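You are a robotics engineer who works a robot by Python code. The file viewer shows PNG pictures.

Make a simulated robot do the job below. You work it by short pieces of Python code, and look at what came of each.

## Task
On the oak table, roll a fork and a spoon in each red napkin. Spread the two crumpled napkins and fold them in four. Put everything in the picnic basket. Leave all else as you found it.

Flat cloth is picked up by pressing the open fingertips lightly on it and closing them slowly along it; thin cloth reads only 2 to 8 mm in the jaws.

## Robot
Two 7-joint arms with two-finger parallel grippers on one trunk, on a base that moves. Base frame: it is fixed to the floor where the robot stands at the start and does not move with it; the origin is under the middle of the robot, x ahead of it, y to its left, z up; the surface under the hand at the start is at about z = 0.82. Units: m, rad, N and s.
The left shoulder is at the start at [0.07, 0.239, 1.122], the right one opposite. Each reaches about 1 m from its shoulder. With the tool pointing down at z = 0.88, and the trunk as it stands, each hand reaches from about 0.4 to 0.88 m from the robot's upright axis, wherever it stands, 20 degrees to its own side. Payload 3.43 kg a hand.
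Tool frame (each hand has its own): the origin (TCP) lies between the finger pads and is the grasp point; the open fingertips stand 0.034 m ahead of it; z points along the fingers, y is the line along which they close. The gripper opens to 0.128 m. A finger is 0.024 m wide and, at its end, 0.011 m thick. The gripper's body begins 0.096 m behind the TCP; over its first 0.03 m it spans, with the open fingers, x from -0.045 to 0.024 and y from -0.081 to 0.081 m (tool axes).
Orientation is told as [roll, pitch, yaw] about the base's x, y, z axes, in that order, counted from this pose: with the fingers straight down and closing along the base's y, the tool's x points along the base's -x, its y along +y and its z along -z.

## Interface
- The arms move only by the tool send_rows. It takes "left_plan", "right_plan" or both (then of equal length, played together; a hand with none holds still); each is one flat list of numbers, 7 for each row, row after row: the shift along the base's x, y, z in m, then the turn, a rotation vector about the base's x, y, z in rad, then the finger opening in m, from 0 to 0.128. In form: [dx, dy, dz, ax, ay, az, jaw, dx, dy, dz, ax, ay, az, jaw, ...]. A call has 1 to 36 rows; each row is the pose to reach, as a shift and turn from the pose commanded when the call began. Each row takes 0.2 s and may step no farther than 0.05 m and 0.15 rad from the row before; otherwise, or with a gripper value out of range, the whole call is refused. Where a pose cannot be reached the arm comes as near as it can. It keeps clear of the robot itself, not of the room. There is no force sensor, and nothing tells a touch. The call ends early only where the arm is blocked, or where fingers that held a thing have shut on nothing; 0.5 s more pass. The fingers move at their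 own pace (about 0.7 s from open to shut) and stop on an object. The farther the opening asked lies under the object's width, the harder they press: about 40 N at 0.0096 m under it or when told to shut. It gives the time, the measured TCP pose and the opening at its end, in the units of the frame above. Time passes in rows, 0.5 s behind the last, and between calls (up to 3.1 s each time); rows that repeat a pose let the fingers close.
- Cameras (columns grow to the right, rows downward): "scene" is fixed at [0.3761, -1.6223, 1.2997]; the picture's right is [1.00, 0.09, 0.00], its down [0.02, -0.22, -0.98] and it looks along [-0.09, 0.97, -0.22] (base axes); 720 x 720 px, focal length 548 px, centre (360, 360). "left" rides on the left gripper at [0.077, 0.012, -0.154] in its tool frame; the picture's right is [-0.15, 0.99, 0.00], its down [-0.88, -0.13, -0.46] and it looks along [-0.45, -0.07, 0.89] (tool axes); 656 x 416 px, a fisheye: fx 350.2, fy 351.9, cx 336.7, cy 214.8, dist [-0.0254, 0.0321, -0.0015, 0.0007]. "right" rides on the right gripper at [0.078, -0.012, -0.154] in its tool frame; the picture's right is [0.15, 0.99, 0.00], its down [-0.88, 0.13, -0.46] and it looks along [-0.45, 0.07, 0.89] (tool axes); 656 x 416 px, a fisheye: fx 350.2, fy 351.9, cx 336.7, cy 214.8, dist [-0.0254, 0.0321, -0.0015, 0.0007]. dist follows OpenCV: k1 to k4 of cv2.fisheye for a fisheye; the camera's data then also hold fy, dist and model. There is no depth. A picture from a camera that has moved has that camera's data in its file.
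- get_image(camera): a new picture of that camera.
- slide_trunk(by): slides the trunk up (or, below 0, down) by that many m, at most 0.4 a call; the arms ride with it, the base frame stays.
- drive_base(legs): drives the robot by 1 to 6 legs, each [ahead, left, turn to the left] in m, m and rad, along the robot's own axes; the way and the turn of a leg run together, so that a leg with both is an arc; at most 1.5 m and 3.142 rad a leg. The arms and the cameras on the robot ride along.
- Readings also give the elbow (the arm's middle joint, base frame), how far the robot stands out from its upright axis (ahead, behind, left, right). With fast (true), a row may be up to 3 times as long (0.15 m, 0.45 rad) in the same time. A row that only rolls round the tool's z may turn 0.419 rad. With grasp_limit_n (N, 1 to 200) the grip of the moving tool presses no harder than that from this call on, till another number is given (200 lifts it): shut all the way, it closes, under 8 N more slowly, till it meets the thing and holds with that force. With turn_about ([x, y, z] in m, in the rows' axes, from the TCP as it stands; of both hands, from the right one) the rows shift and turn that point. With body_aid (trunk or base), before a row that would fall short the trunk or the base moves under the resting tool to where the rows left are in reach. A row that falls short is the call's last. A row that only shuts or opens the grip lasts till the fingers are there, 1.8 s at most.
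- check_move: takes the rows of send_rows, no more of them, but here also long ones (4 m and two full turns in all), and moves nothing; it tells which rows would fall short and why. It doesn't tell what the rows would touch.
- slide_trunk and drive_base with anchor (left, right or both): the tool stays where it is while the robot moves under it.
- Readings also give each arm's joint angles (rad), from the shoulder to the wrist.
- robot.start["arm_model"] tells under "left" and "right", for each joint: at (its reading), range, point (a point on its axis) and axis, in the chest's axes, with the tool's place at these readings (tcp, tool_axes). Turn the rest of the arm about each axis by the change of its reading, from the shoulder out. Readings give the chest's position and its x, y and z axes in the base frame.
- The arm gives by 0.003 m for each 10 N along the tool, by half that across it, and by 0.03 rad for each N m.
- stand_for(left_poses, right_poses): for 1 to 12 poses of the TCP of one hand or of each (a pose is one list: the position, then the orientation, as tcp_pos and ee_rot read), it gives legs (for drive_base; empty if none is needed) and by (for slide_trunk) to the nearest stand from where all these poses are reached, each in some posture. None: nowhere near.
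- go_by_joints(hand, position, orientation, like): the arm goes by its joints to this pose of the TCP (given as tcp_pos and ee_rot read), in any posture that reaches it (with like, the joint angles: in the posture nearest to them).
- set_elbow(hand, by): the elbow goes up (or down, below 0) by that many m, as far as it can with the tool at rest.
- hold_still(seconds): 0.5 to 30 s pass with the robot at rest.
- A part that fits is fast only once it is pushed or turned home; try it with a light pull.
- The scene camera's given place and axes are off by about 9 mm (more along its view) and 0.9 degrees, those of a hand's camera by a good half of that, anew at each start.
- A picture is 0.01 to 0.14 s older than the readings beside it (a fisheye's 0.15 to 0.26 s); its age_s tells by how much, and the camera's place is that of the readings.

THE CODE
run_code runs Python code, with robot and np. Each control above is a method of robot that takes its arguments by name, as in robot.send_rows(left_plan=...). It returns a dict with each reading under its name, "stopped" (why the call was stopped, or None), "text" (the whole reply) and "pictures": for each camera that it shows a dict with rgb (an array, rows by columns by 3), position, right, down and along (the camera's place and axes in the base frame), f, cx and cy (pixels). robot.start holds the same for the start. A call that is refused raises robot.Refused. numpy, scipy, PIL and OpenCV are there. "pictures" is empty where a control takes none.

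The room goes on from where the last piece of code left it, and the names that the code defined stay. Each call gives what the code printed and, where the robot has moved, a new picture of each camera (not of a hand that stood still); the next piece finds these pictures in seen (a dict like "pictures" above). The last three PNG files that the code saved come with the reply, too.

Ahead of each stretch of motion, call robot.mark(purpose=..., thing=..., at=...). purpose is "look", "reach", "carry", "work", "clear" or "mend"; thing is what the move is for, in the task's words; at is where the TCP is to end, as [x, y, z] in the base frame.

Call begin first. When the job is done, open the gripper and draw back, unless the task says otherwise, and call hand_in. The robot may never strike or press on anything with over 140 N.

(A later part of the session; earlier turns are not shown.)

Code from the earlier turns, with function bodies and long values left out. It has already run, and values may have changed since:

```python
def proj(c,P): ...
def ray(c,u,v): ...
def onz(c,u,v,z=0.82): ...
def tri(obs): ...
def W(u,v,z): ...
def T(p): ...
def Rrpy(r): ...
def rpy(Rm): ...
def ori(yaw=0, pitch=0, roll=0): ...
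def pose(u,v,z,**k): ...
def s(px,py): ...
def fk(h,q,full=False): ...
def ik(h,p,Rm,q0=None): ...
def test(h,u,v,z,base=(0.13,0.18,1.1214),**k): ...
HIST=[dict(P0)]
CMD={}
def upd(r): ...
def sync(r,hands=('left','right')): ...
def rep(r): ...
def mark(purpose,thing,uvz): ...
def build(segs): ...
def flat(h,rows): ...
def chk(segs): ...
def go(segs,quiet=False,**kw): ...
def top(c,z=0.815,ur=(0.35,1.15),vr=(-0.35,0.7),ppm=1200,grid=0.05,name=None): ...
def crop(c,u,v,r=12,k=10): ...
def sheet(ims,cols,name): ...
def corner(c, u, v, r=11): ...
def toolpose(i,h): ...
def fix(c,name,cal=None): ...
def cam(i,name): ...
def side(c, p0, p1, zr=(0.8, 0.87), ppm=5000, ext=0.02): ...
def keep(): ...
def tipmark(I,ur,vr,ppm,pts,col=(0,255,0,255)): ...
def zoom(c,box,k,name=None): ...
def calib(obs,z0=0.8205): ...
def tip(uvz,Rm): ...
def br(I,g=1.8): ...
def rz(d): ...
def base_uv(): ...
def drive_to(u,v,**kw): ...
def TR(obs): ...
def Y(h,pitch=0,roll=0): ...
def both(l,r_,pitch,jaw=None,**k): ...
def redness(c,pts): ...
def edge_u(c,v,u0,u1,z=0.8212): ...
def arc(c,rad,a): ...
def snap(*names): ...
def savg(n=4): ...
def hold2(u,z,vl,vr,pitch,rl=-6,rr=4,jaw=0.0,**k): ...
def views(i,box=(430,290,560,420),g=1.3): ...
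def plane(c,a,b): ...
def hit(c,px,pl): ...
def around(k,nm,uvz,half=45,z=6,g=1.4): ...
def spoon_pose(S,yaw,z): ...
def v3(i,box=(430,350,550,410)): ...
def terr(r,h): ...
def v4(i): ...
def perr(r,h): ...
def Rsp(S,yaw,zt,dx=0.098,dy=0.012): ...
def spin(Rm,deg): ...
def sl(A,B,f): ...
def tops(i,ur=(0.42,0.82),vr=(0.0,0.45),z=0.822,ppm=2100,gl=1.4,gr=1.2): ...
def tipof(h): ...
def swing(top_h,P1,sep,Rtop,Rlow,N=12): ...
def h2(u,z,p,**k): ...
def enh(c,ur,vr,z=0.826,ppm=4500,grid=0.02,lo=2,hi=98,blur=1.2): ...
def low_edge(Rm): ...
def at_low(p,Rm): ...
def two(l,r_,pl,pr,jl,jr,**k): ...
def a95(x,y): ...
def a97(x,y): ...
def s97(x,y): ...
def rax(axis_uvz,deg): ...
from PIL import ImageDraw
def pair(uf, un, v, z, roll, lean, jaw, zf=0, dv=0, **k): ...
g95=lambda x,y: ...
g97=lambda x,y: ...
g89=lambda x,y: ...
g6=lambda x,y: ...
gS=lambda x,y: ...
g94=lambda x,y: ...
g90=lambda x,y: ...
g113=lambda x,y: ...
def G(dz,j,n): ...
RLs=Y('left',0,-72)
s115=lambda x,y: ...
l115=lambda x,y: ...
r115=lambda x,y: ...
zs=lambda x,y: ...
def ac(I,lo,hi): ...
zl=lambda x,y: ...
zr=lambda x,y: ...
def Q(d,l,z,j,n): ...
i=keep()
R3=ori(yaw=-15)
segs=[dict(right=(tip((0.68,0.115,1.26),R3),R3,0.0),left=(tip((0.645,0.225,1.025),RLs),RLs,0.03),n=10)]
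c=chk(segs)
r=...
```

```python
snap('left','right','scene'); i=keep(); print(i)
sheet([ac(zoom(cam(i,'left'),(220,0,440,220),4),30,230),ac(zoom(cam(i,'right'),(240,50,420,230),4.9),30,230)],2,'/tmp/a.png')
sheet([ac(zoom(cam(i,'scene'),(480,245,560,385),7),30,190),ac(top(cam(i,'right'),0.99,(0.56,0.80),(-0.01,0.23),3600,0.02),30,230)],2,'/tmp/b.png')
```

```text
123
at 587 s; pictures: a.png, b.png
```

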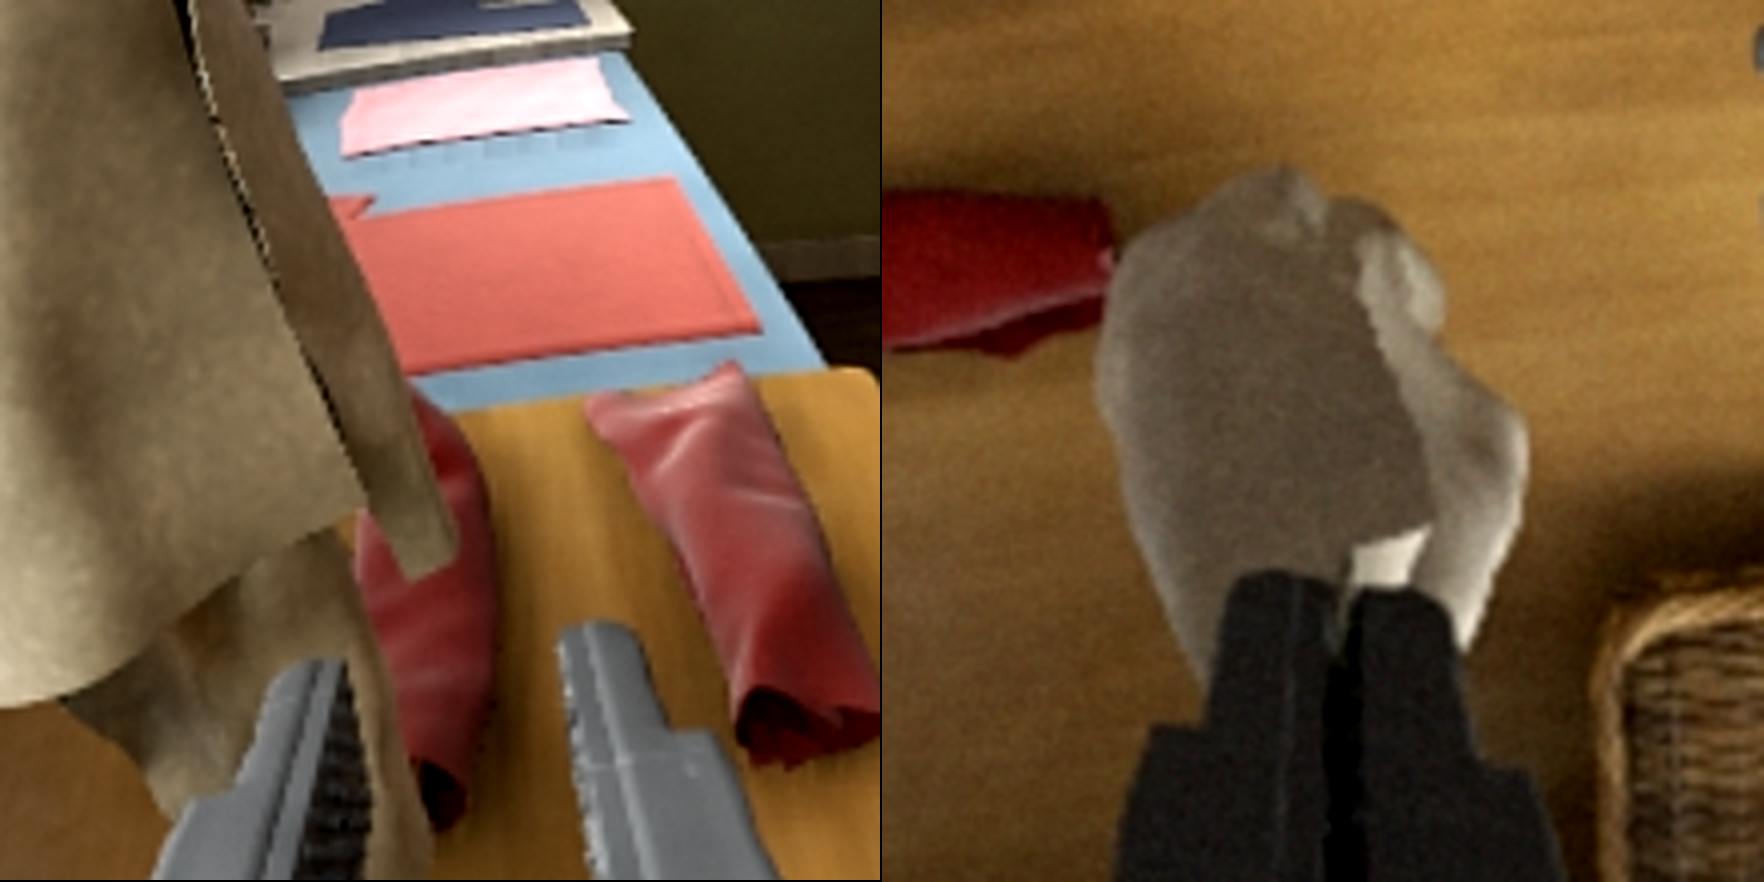

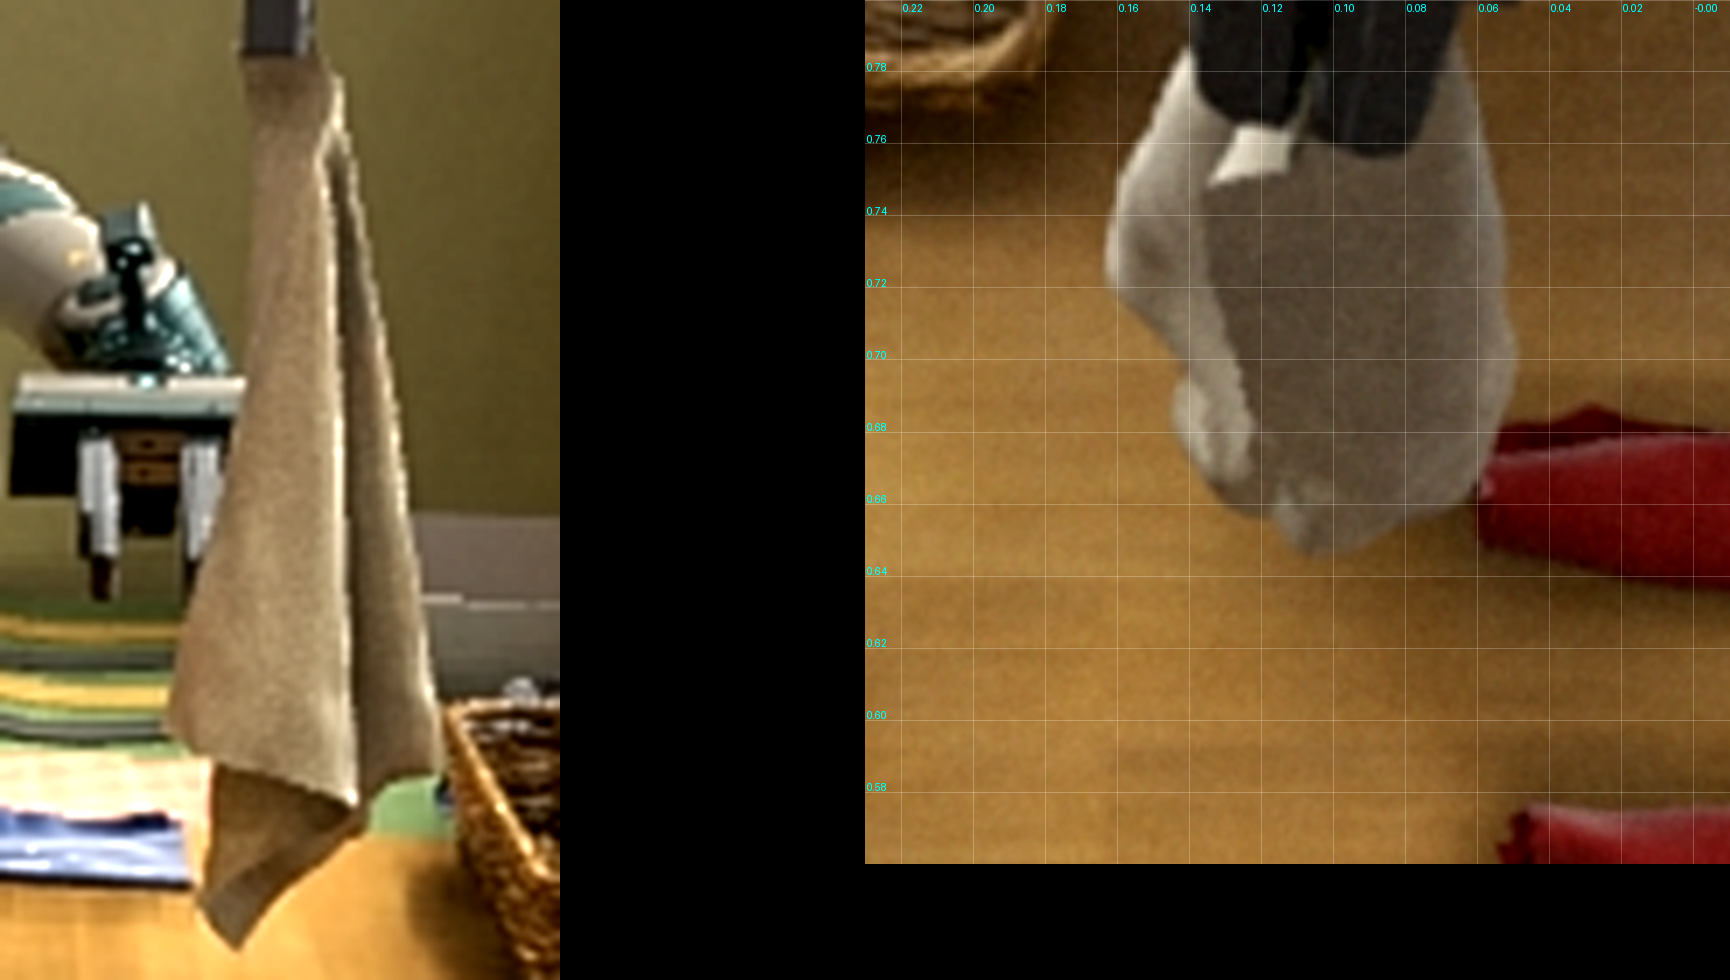

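```python
snap('left','right','scene')
i=keep(); print(i)
print(tipof('left'),tipof('right'),base_uv())
```

```text
124
[0.645 0.225 1.025] [0.68  0.115 1.26 ] (array([0.15318906, 0.24595854]), -0.121)
at 587 s; pictures: none, as the robot has not moved
```

```python
v3(124,(430,300,590,440))
sheet([br(zoom(HIST[124]['left'],(240,40,420,220),5),1.4),br(zoom(HIST[124]['right'],(250,20,430,200),5),1.3)],2,'/tmp/c.png')
print(T(np.array(cam(124,'left')['position'])),T(np.array(cam(124,'right')['position'])),T(np.array(cam(124,'scene')['position'])))
print(np.round(T(CMD['left'][1].T),2) if False else [np.round(T(CMD['left'][1][:,k]),2) for k in range(3)])
print([np.round(T(CMD['right'][1][:,k]),2) for k in range(3)])
```

```text
[0.63532102 0.38736116 1.15598503] [0.60672958 0.1257361  1.44116148] [ 0.57949237 -1.55707524  1.30301721]
[array([-0.  , -0.31,  0.95]), array([-1.,  0., -0.]), array([ 0.  , -0.95, -0.31])]
[array([-0.97,  0.26,  0.  ]), array([ 0.26,  0.97, -0.  ]), array([-0., -0., -1.])]
at 587 s; pictures: a.png, e.png, c.png
```

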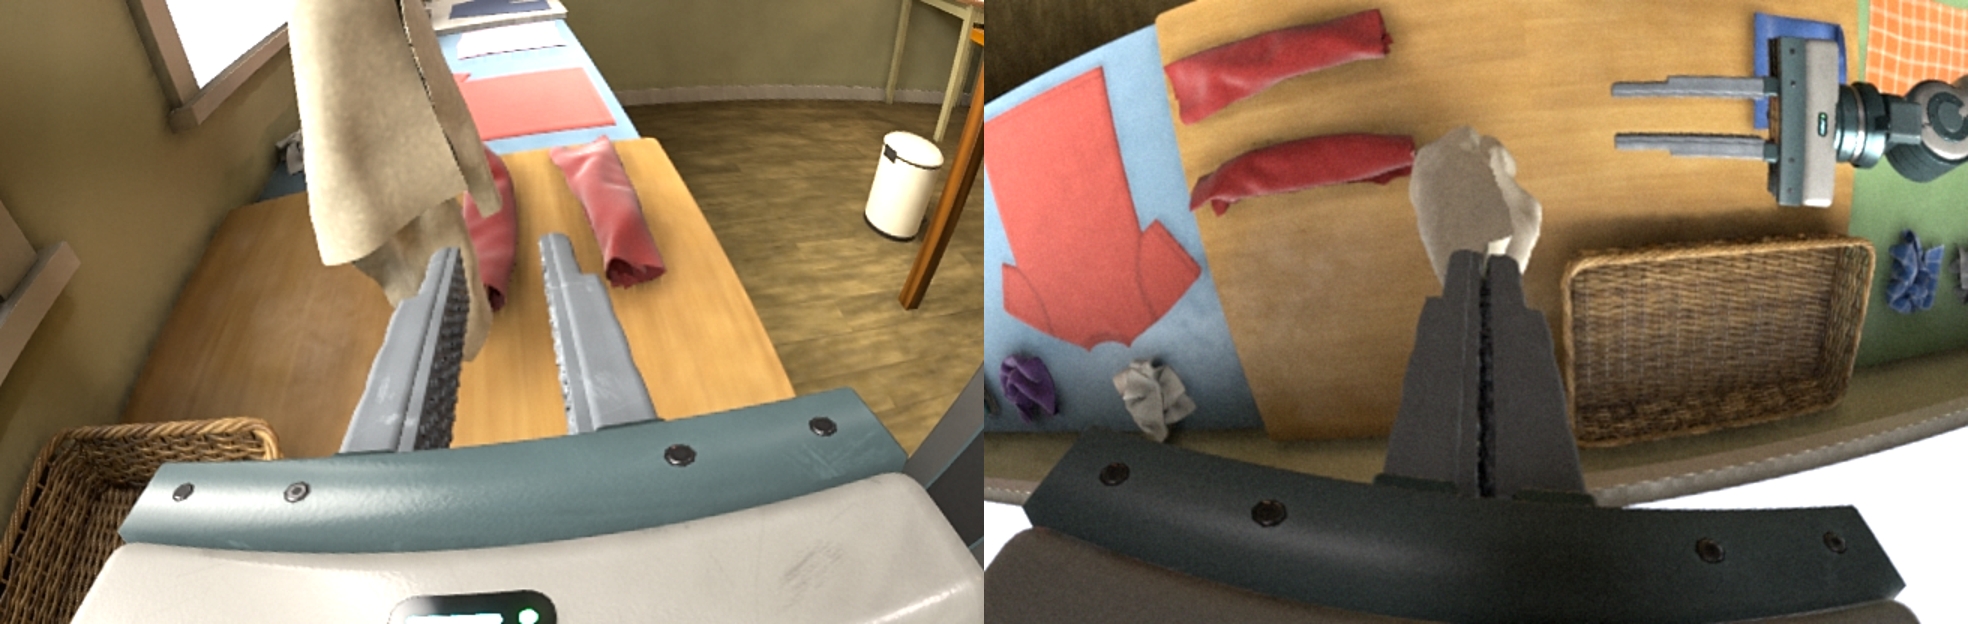

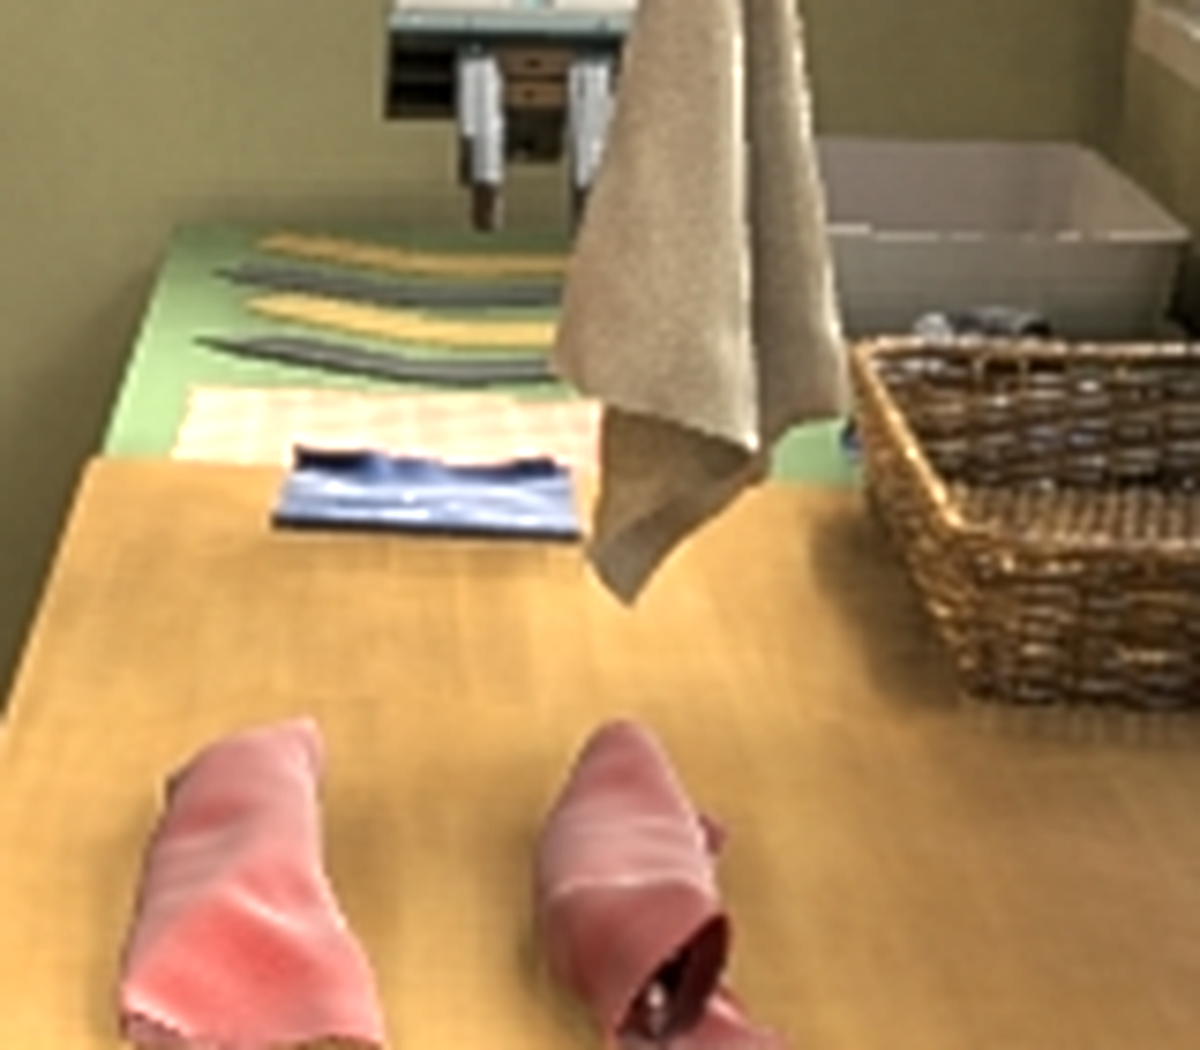

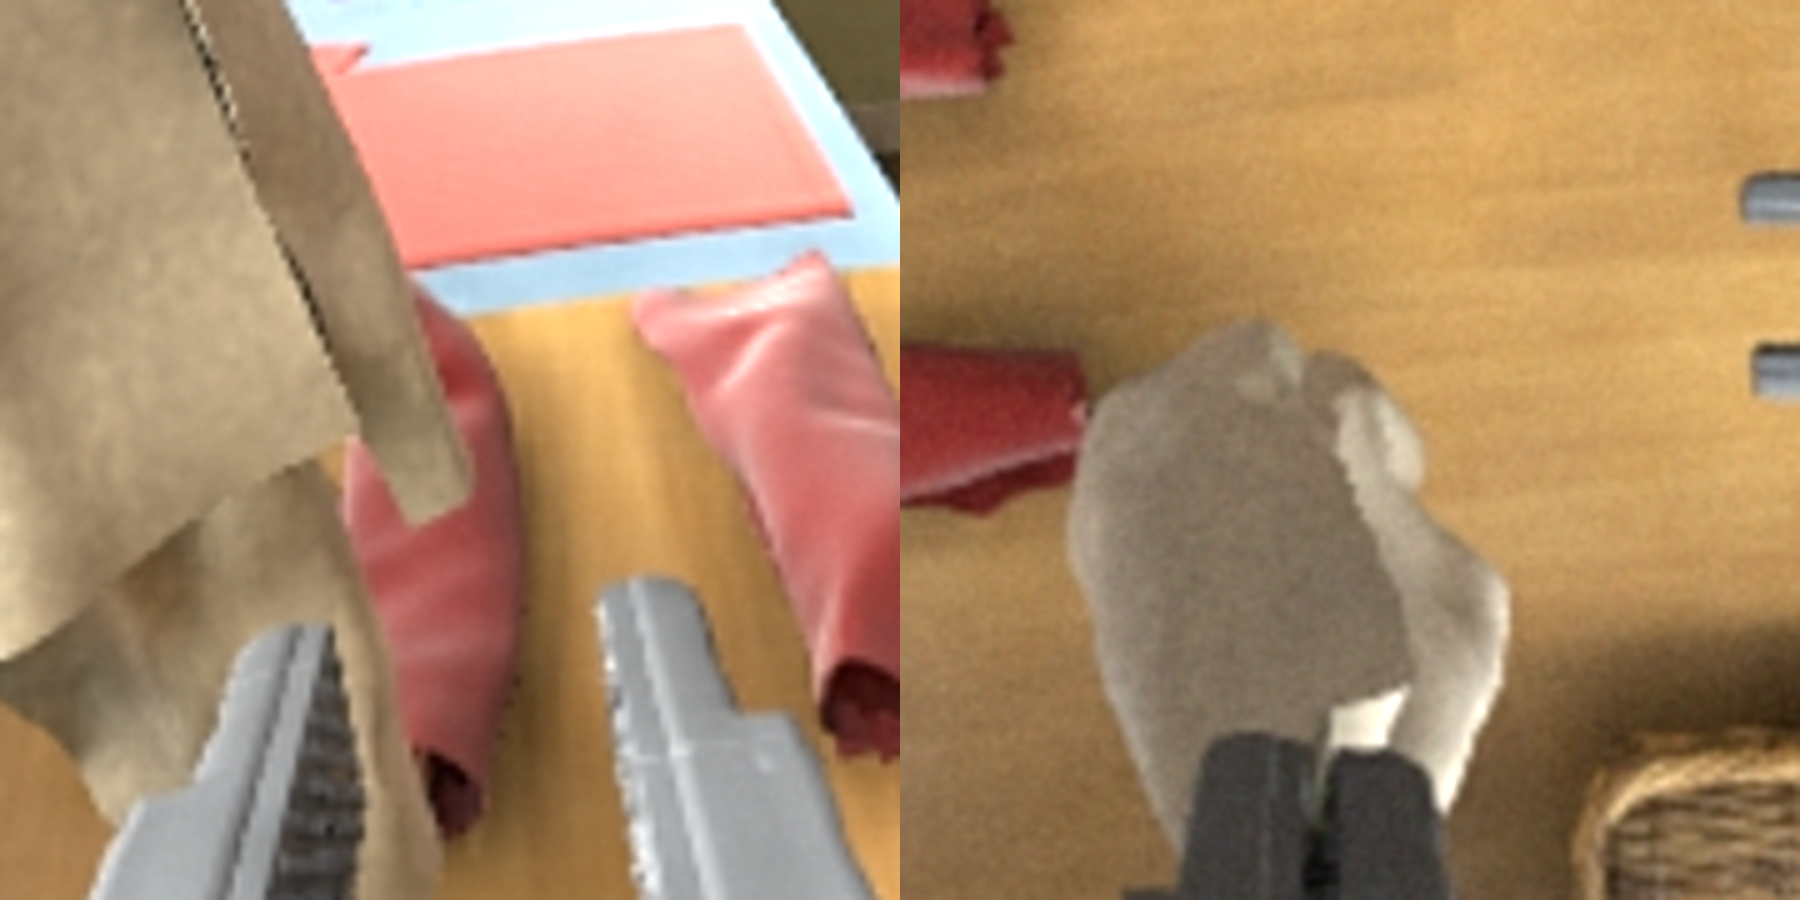

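```python
L,Rr,S=cam(124,'left'),cam(124,'right'),cam(124,'scene')
sheet([ac(zoom(HIST[124]['right'],(300,70,370,140),13),60,170),ac(zoom(HIST[124]['left'],(285,85,355,155),13),40,170)],2,'/tmp/c.png')
for nm,a,b in [('H',(323,145),(330,91)),('H2',(334,139),(322,84)),('K',(311.4,126.4),(345,99)),('K2',(311.4,126.4),(333,90)),('H3',(323,145),(338,104))]:
    print(nm,TR([(L,*a),(Rr,*b)]))
print(TR([(L,334,139),(S,503.7,349.6)]))
print(TR([(L,323,145),(S,509.5,354)]))
def online(c,px,py,ax,val):
    p=T(np.array(c['position'])); d=T(ray(c,px,py)); t=(val-p[ax])/d[ax]; return np.round(p+t*d,4)
for v in (0.09,0.10,0.11,0.12,0.13,0.14):
    P=online(L,323,145,1,v); Q=online(L,311.4,126.4,1,v); 
    print(v,P,np.round(proj(Rr,W(*P)),1),np.round(proj(S,W(*P)),1),round(np.linalg.norm(P-tipof('right')),3),'| K',Q,np.round(proj(Rr,W(*Q)),1),round(np.linalg.norm(Q-tipof('right')),3))
```

```text
H (array([0.6597, 0.1162, 0.9778]), [[1.2, -0.1], [0.1, 0.8]])
H2 (array([0.6492, 0.1069, 0.9766]), [[1.1, -0.1], [0.1, 0.8]])
K (array([0.6663, 0.1339, 1.0098]), [[-0.9, 0.1], [-0.1, -0.6]])
K2 (array([0.6611, 0.1209, 1.0018]), [[6.8, -0.6], [0.8, 4.7]])
H3 (array([0.668 , 0.1247, 0.9848]), [[-9.1, 0.2], [-0.7, -6.1]])
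(array([0.649 , 0.1088, 0.9778]), [[1.3, -0.1], [0.4, -0.0]])
(array([0.6635, 0.0988, 0.9667]), [[-1.2, 0.0], [-0.4, 0.0]])
0.09 [0.6633 0.09   0.9607] [311.4  95.3] [509.  356.6] 0.301 | K [0.6708 0.09   0.9844] [311.1 103.1] 0.277
0.1 [0.6623 0.1    0.9673] [318.4  94.2] [508.7 353.8] 0.294 | K [0.6696 0.1    0.9902] [318.4 101.9] 0.27
0.11 [0.6614 0.11   0.9739] [325.6  93.2] [508.3 350.9] 0.287 | K [0.6684 0.11   0.996 ] [325.9 100.7] 0.264
0.12 [0.6604 0.12   0.9804] [333.   92.2] [508.  348.2] 0.28 | K [0.6672 0.12   1.0017] [333.7  99.4] 0.259
0.13 [0.6595 0.13   0.987 ] [340.7  91.3] [507.6 345.4] 0.274 | K [0.666  0.13   1.0075] [341.7  98.2] 0.253
0.14 [0.6586 0.14   0.9936] [348.6  90.3] [507.3 342.6] 0.268 | K [0.6648 0.14   1.0133] [349.9  97.1] 0.248
at 587 s; pictures: c.png
```

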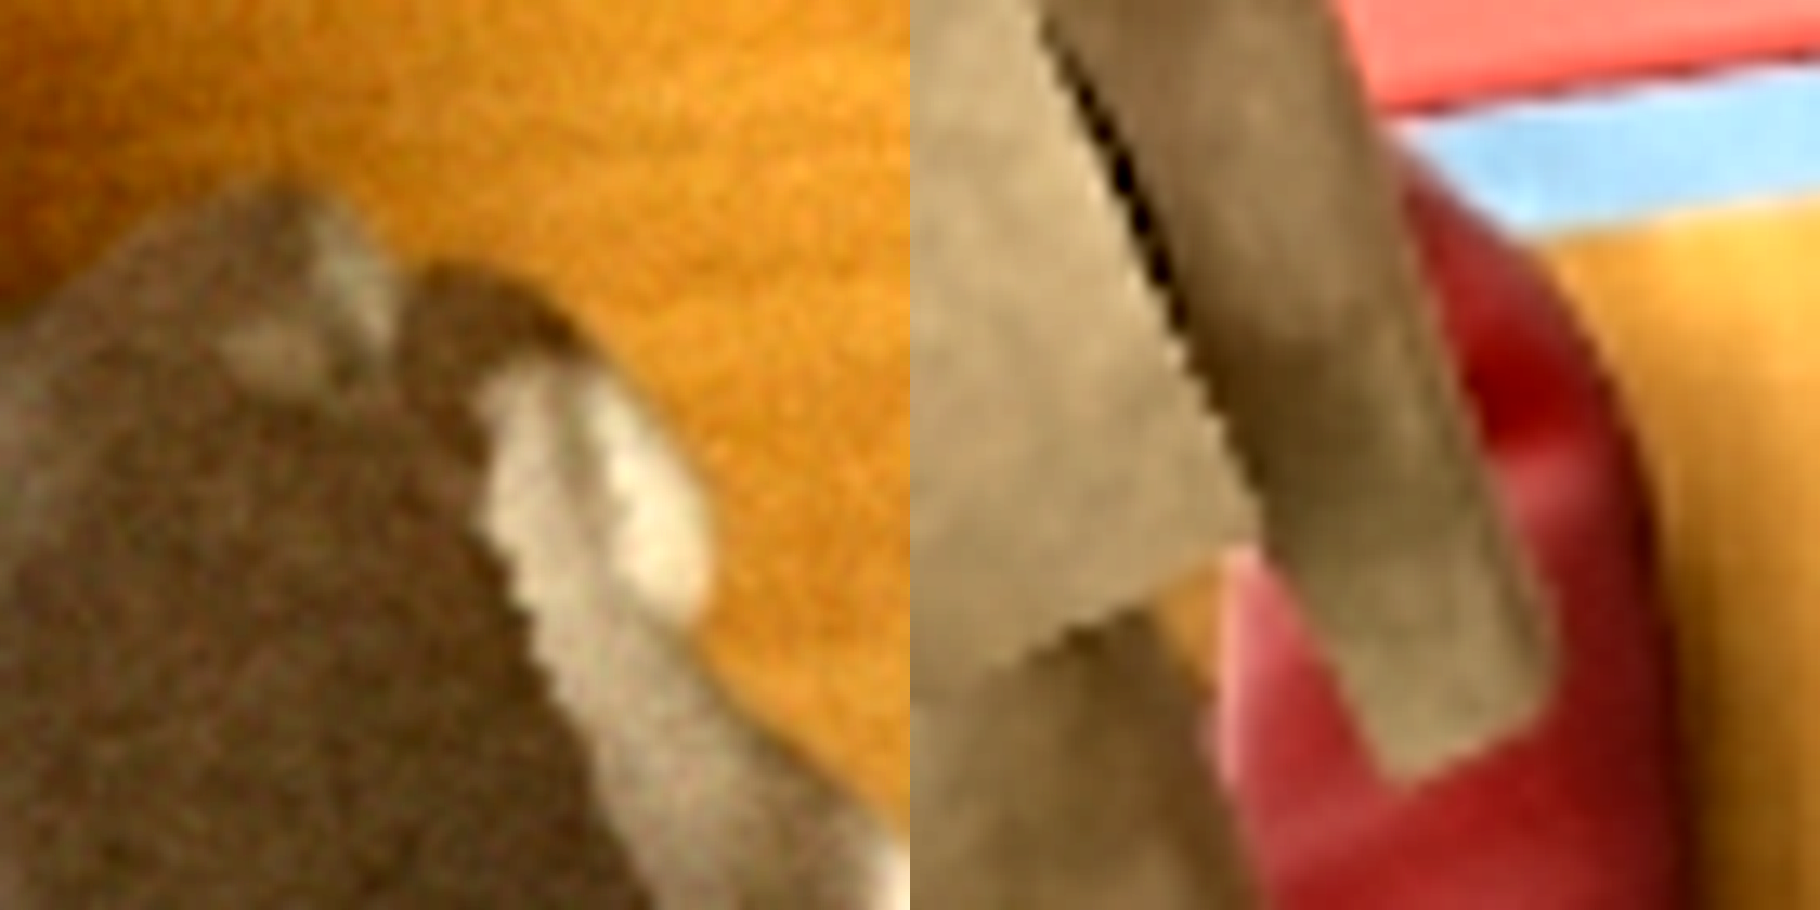

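```python
RH=spin(Y('left',0,-90),-12)
d=T(RH[:,2]); print(d, T(RH[:,0]))
Hc=np.array([0.650,0.118,0.991])
pre=Hc-0.055*d
segs=[dict(left=(tip(pre,RH),RH,0.03),n=7)]
r=chk(segs+[dict(left=(tip(Hc+0.04*d,RH),RH,0.03),n=5)])
if 'every row' in r['text']:
    mark('reach','grey napkin, second corner',tip(Hc+0.038*d,RH))
    r=go(segs)
    print({k:v for k,v in r.items() if 'elbow' in k})
```

```text
[-2.07911691e-01 -9.78147601e-01 -2.22044605e-16] [-2.63358067e-16 -1.71026728e-16  1.00000000e+00]
12 rows: every row is in reach
t 589.1 stopped: None
left uvz [0.6685 0.2057 0.9908] err mm [-0.   0.7 -0.2] rot err [-0.001  0.004  0.   ] jaw 0.03 q [ 0.9   0.61 -1.26  1.71 -0.52  0.77 -1.61]
right uvz [0.6802 0.116  1.2938] err mm [ 0.2  1.  -0.2] rot err [0.003 0.004 0.002] jaw 0.0017 q [ 2.14  0.55 -1.57  1.74 -1.03  1.77 -1.62]
{'left_elbow': [0.596, 0.635, 1.02], 'right_elbow': [0.521, -0.255, 1.448]}
at 589 s; pictures: scene, left
```

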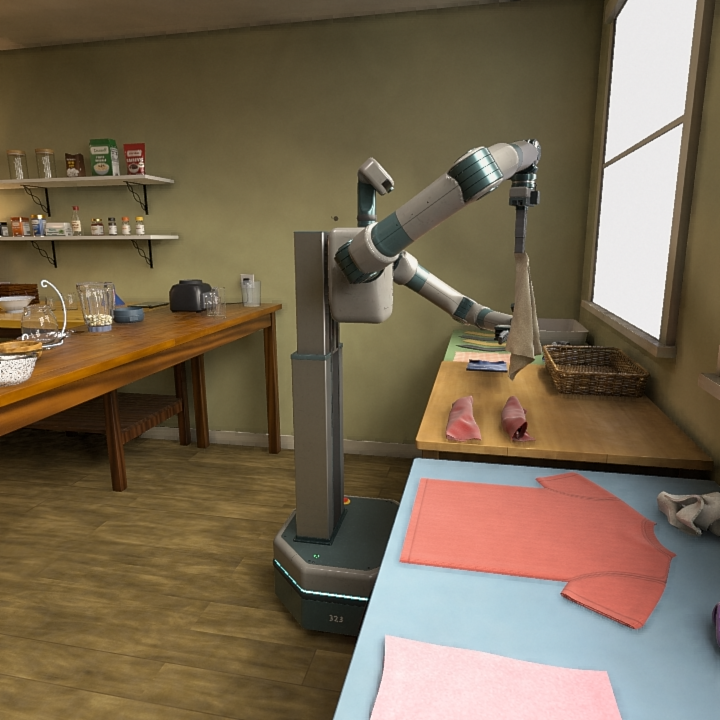

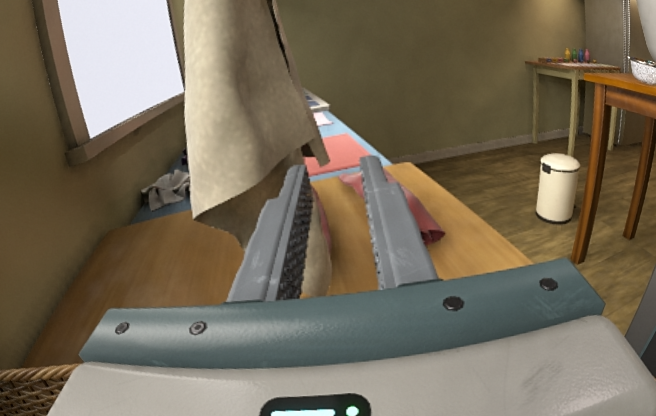

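```python
snap('left','right','scene'); i=keep(); print(i)
L2=cam(i,'left'); R2=cam(i,'right')
sheet([br(zoom(HIST[i]['left'],(240,80,400,240),6),1.4),br(zoom(HIST[i]['right'],(270,50,430,210),6),1.3)],2,'/tmp/c.png')
for P in [(0.6597,0.1162,0.9778),(0.6492,0.1069,0.9766),(0.6663,0.1339,1.0098)]:
    print((proj(L2,W(*P))-[240,80])*6)
```

```text
125
[522.10417939 541.64460322]
[588.63849638 511.77523442]
[449.74842003 338.67896683]
at 590 s; pictures: c.png
```

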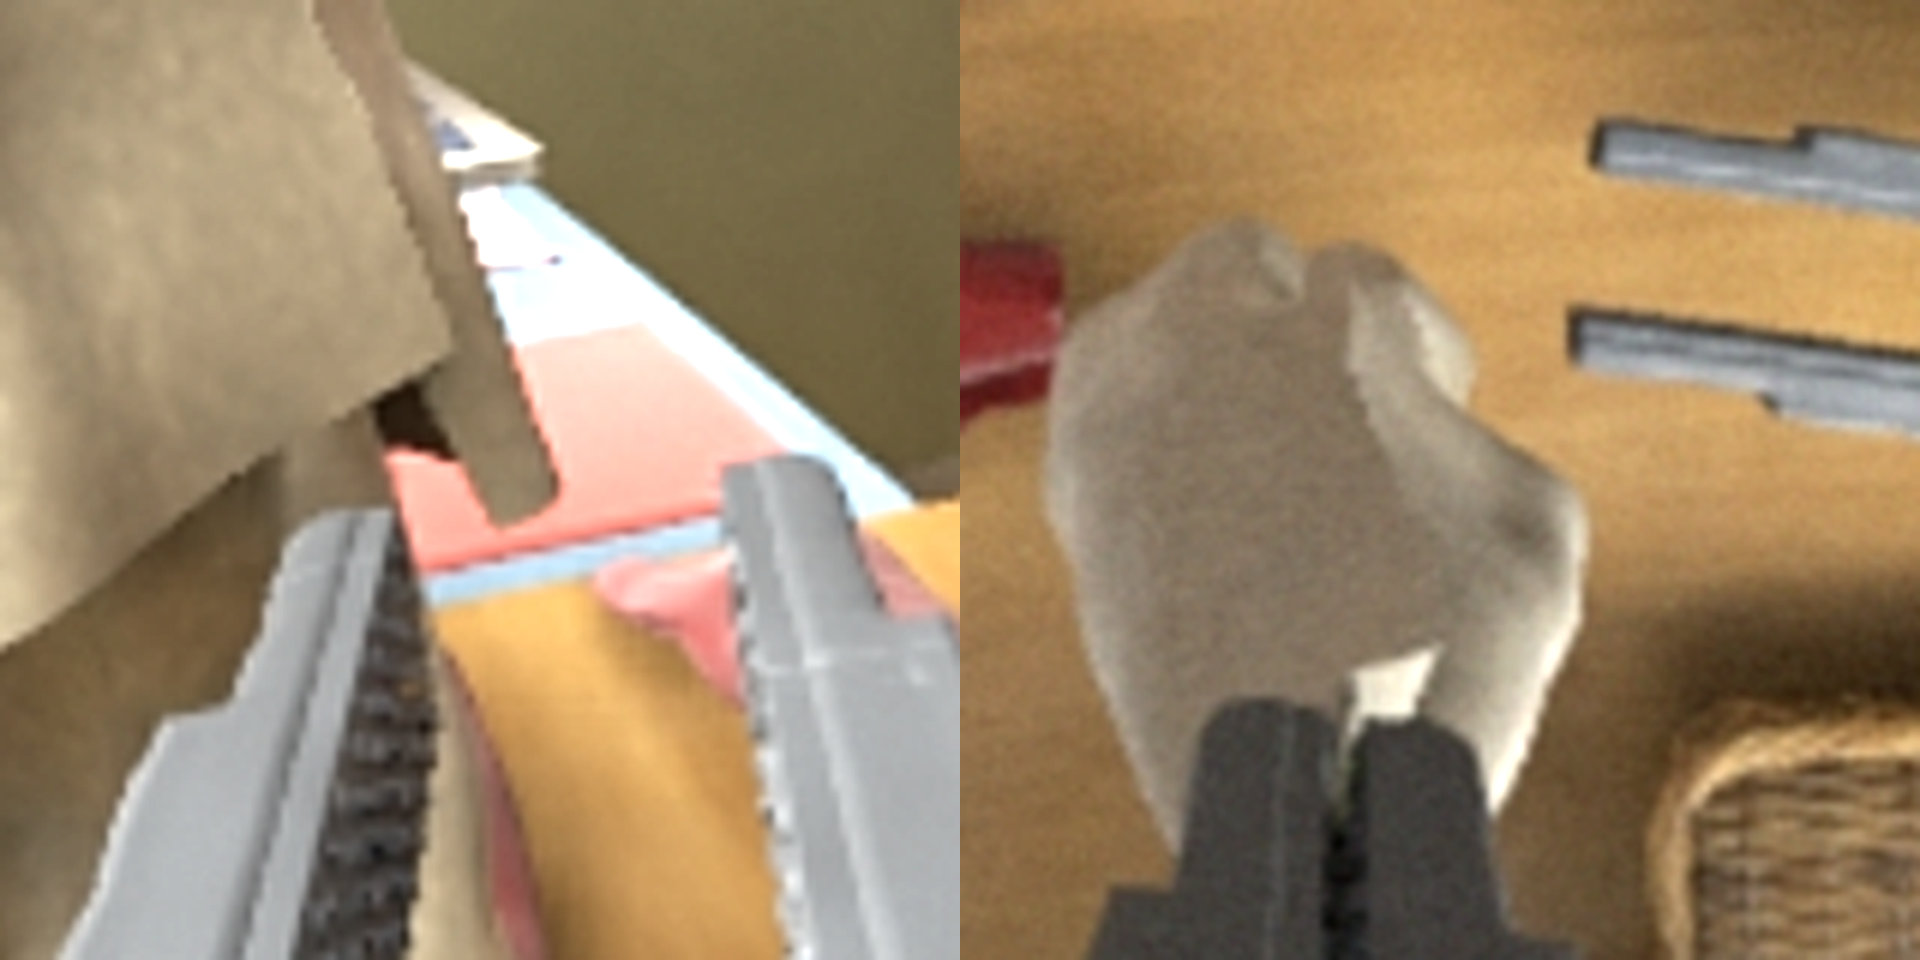

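```python
def zp(x,y,o=(240,80),k=6): return (o[0]+x/k,o[1]+y/k)
print('H',TR([(L2,*zp(500,527)),(L,323,145)]),TR([(L2,*zp(500,527)),(R2,*zp(342,280,(270,50)))]))
print('H2',TR([(L2,*zp(560,492)),(L,334,139)]),TR([(L2,*zp(560,492)),(R2,*zp(290,218,(270,50)))]))
print('K',TR([(L2,*zp(452,348)),(L,311.4,126.4)]),TR([(L2,*zp(452,348)),(R2,*zp(440,280,(270,50)))]))
# finger tips by both cameras
print('far tip',TR([(L2,*zp(392,512)),(R2,*zp(612,312,(270,50)))]),'near',TR([(L2,*zp(725,465)),(R2,*zp(632,165,(270,50)))]))
print(tipof('left'))
I=br(zoom(HIST[125]['left'],(240,80,400,240),6),1.4); D=ImageDraw.Draw(I)
J=br(zoom(HIST[125]['right'],(270,50,430,210),6),1.3); E=ImageDraw.Draw(J)
n=T(RH[:,1])
for s in (0,0.03,0.055,0.075,0.095):
    for sg in (1,-1):
        c=tipof('left')+s*d
        pts=[c+sg*a*n+np.array([0,0,b]) for a,b in ((0.015,0.012),(0.026,0.012),(0.026,-0.012),(0.015,-0.012),(0.015,0.012))]
        D.line([tuple((proj(L2,W(*p))-[240,80])*6) for p in pts],fill=(0,255,0))
        E.line([tuple((proj(R2,W(*p))-[270,50])*6) for p in pts],fill=(0,255,0))
sheet([I,J],2,'/tmp/c.png')
```

```text
H (array([0.6615, 0.1187, 0.9804]), [[1.4, 0.7], [-1.1, -0.6]]) (array([0.6636, 0.1115, 0.979 ]), [[-2.6, 0.1], [0.1, -1.5]])
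H2 (array([0.6515, 0.1099, 0.98  ]), [[2.1, 1.0], [-1.7, -0.9]]) (array([0.6511, 0.1014, 0.9781]), [[0.8, -0.0], [-0.0, 0.5]])
K (array([0.6659, 0.1308, 1.0079]), [[-0.0, -0.0], [0.0, 0.0]]) (array([0.6651, 0.1318, 1.008 ]), [[1.4, -0.1], [-0.0, 0.7]])
far tip (array([0.6769, 0.167 , 1.0017]), [[2.7, -0.1], [-0.0, 1.2]]) near (array([0.6453, 0.1739, 1.0019]), [[1.5, -0.1], [-0.1, 0.7]])
[0.66143514 0.17179812 0.991     ]
at 590 s; pictures: c.png
```

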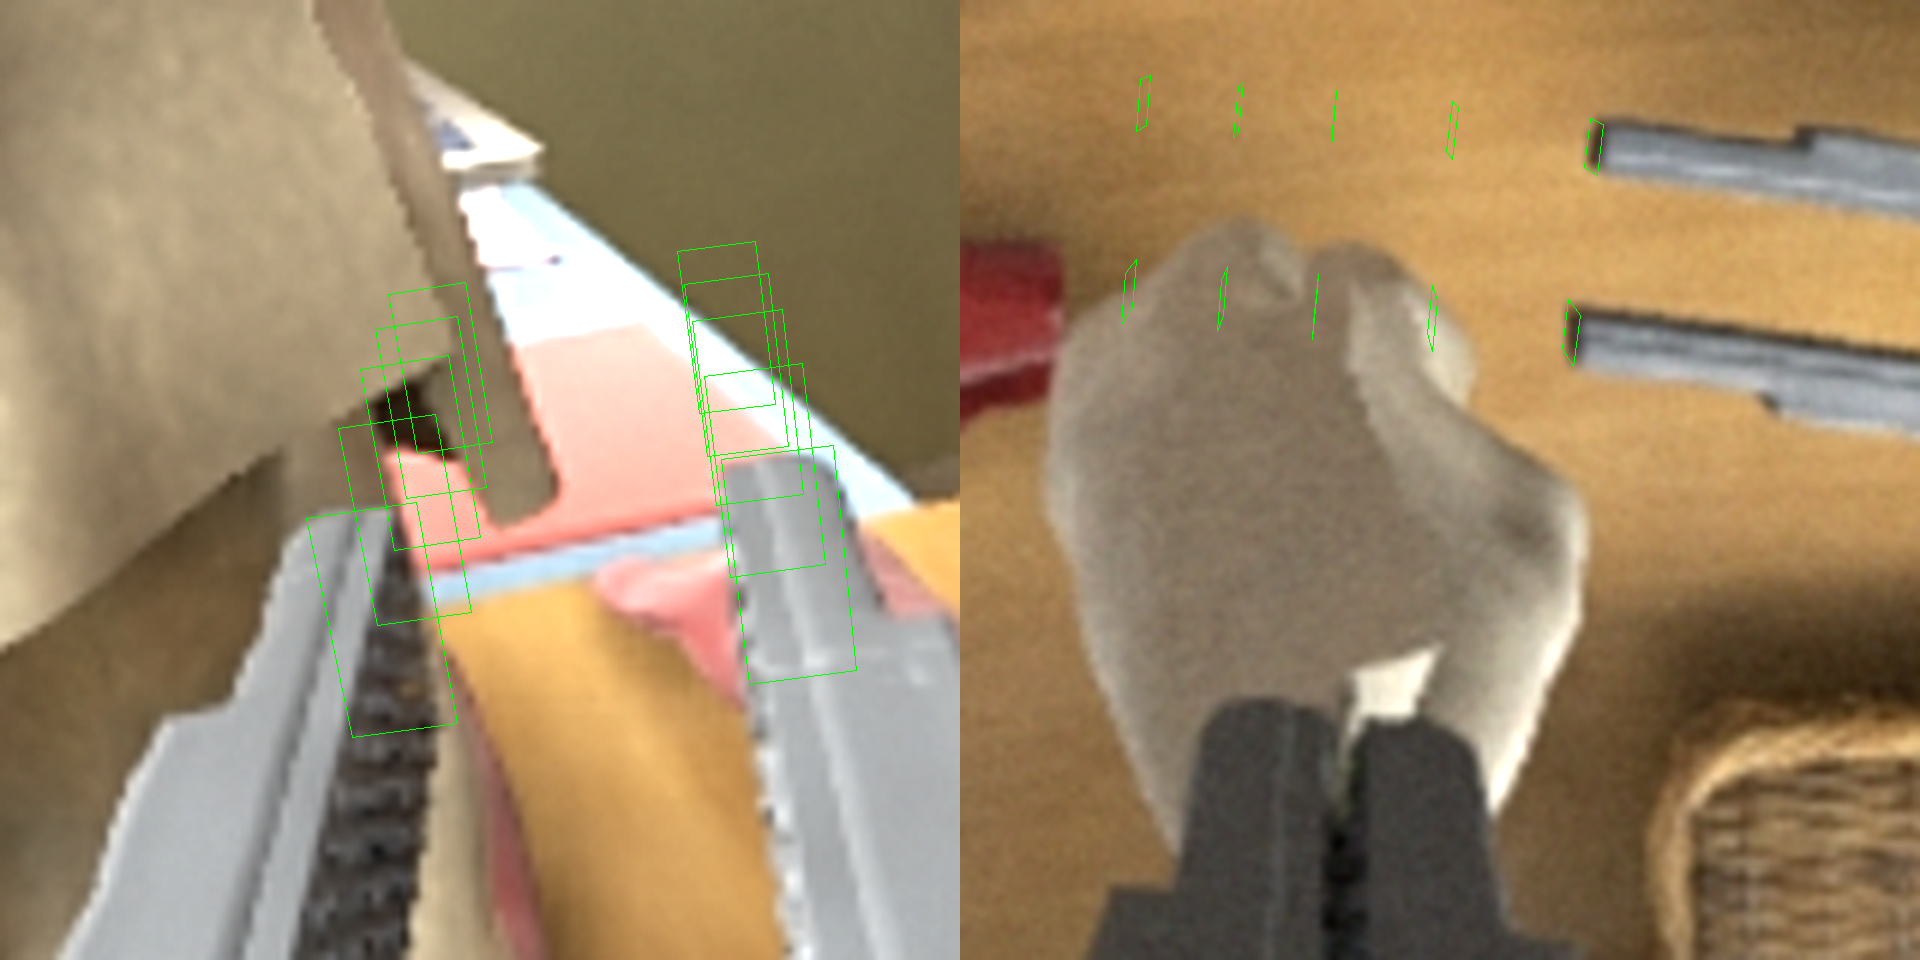

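```python
p0=tipof('left').copy()
def Ls(s,o,dz=0,j=0.03,**k): return dict(left=(tip(p0+s*d+o*n+np.array([0,0,dz]),RH),RH,j),**k)
segs=[Ls(0.03,0.005,-0.001,n=3),Ls(0.066,0.005,-0.001,n=4),Ls(0.08,-0.001,0,n=2),Ls(0.094,-0.005,0.001,n=2)]
r=go(segs)
```

```text
t 592.6 stopped: None
left uvz [0.654  0.1122 0.9917] err mm [ 0.2  0.1 -0.3] rot err [ 0.001  0.004 -0.001] jaw 0.03 q [ 0.93  0.45 -1.34  1.7  -0.58  0.61 -1.56]
right uvz [0.6803 0.1155 1.2936] err mm [ 0.3  0.5 -0.4] rot err [0.003 0.004 0.002] jaw 0.0017 q [ 2.14  0.55 -1.57  1.74 -1.03  1.77 -1.62]
at 593 s; pictures: scene, left
```

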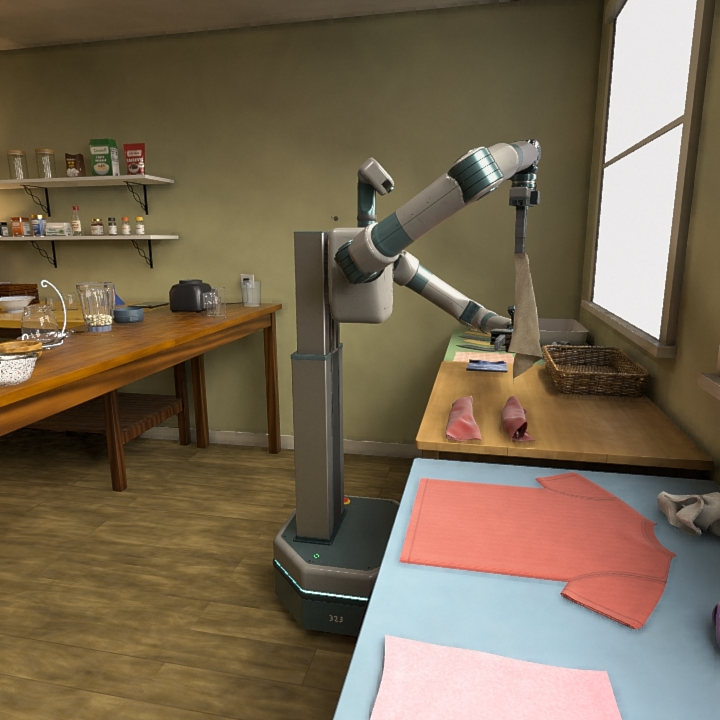

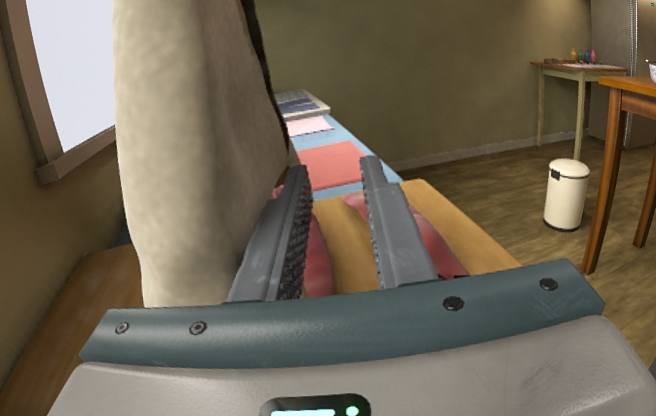

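```python
snap('left','right','scene'); i=keep(); print(i)
sheet([br(zoom(HIST[i]['left'],(240,100,400,260),6),1.4),br(zoom(HIST[i]['right'],(270,50,430,210),6),1.3)],2,'/tmp/c.png')
br(zoom(HIST[i]['scene'],(470,290,570,400),9),1.3).save('/tmp/e.png')
```

```text
126
at 593 s; pictures: c.png, e.png
```

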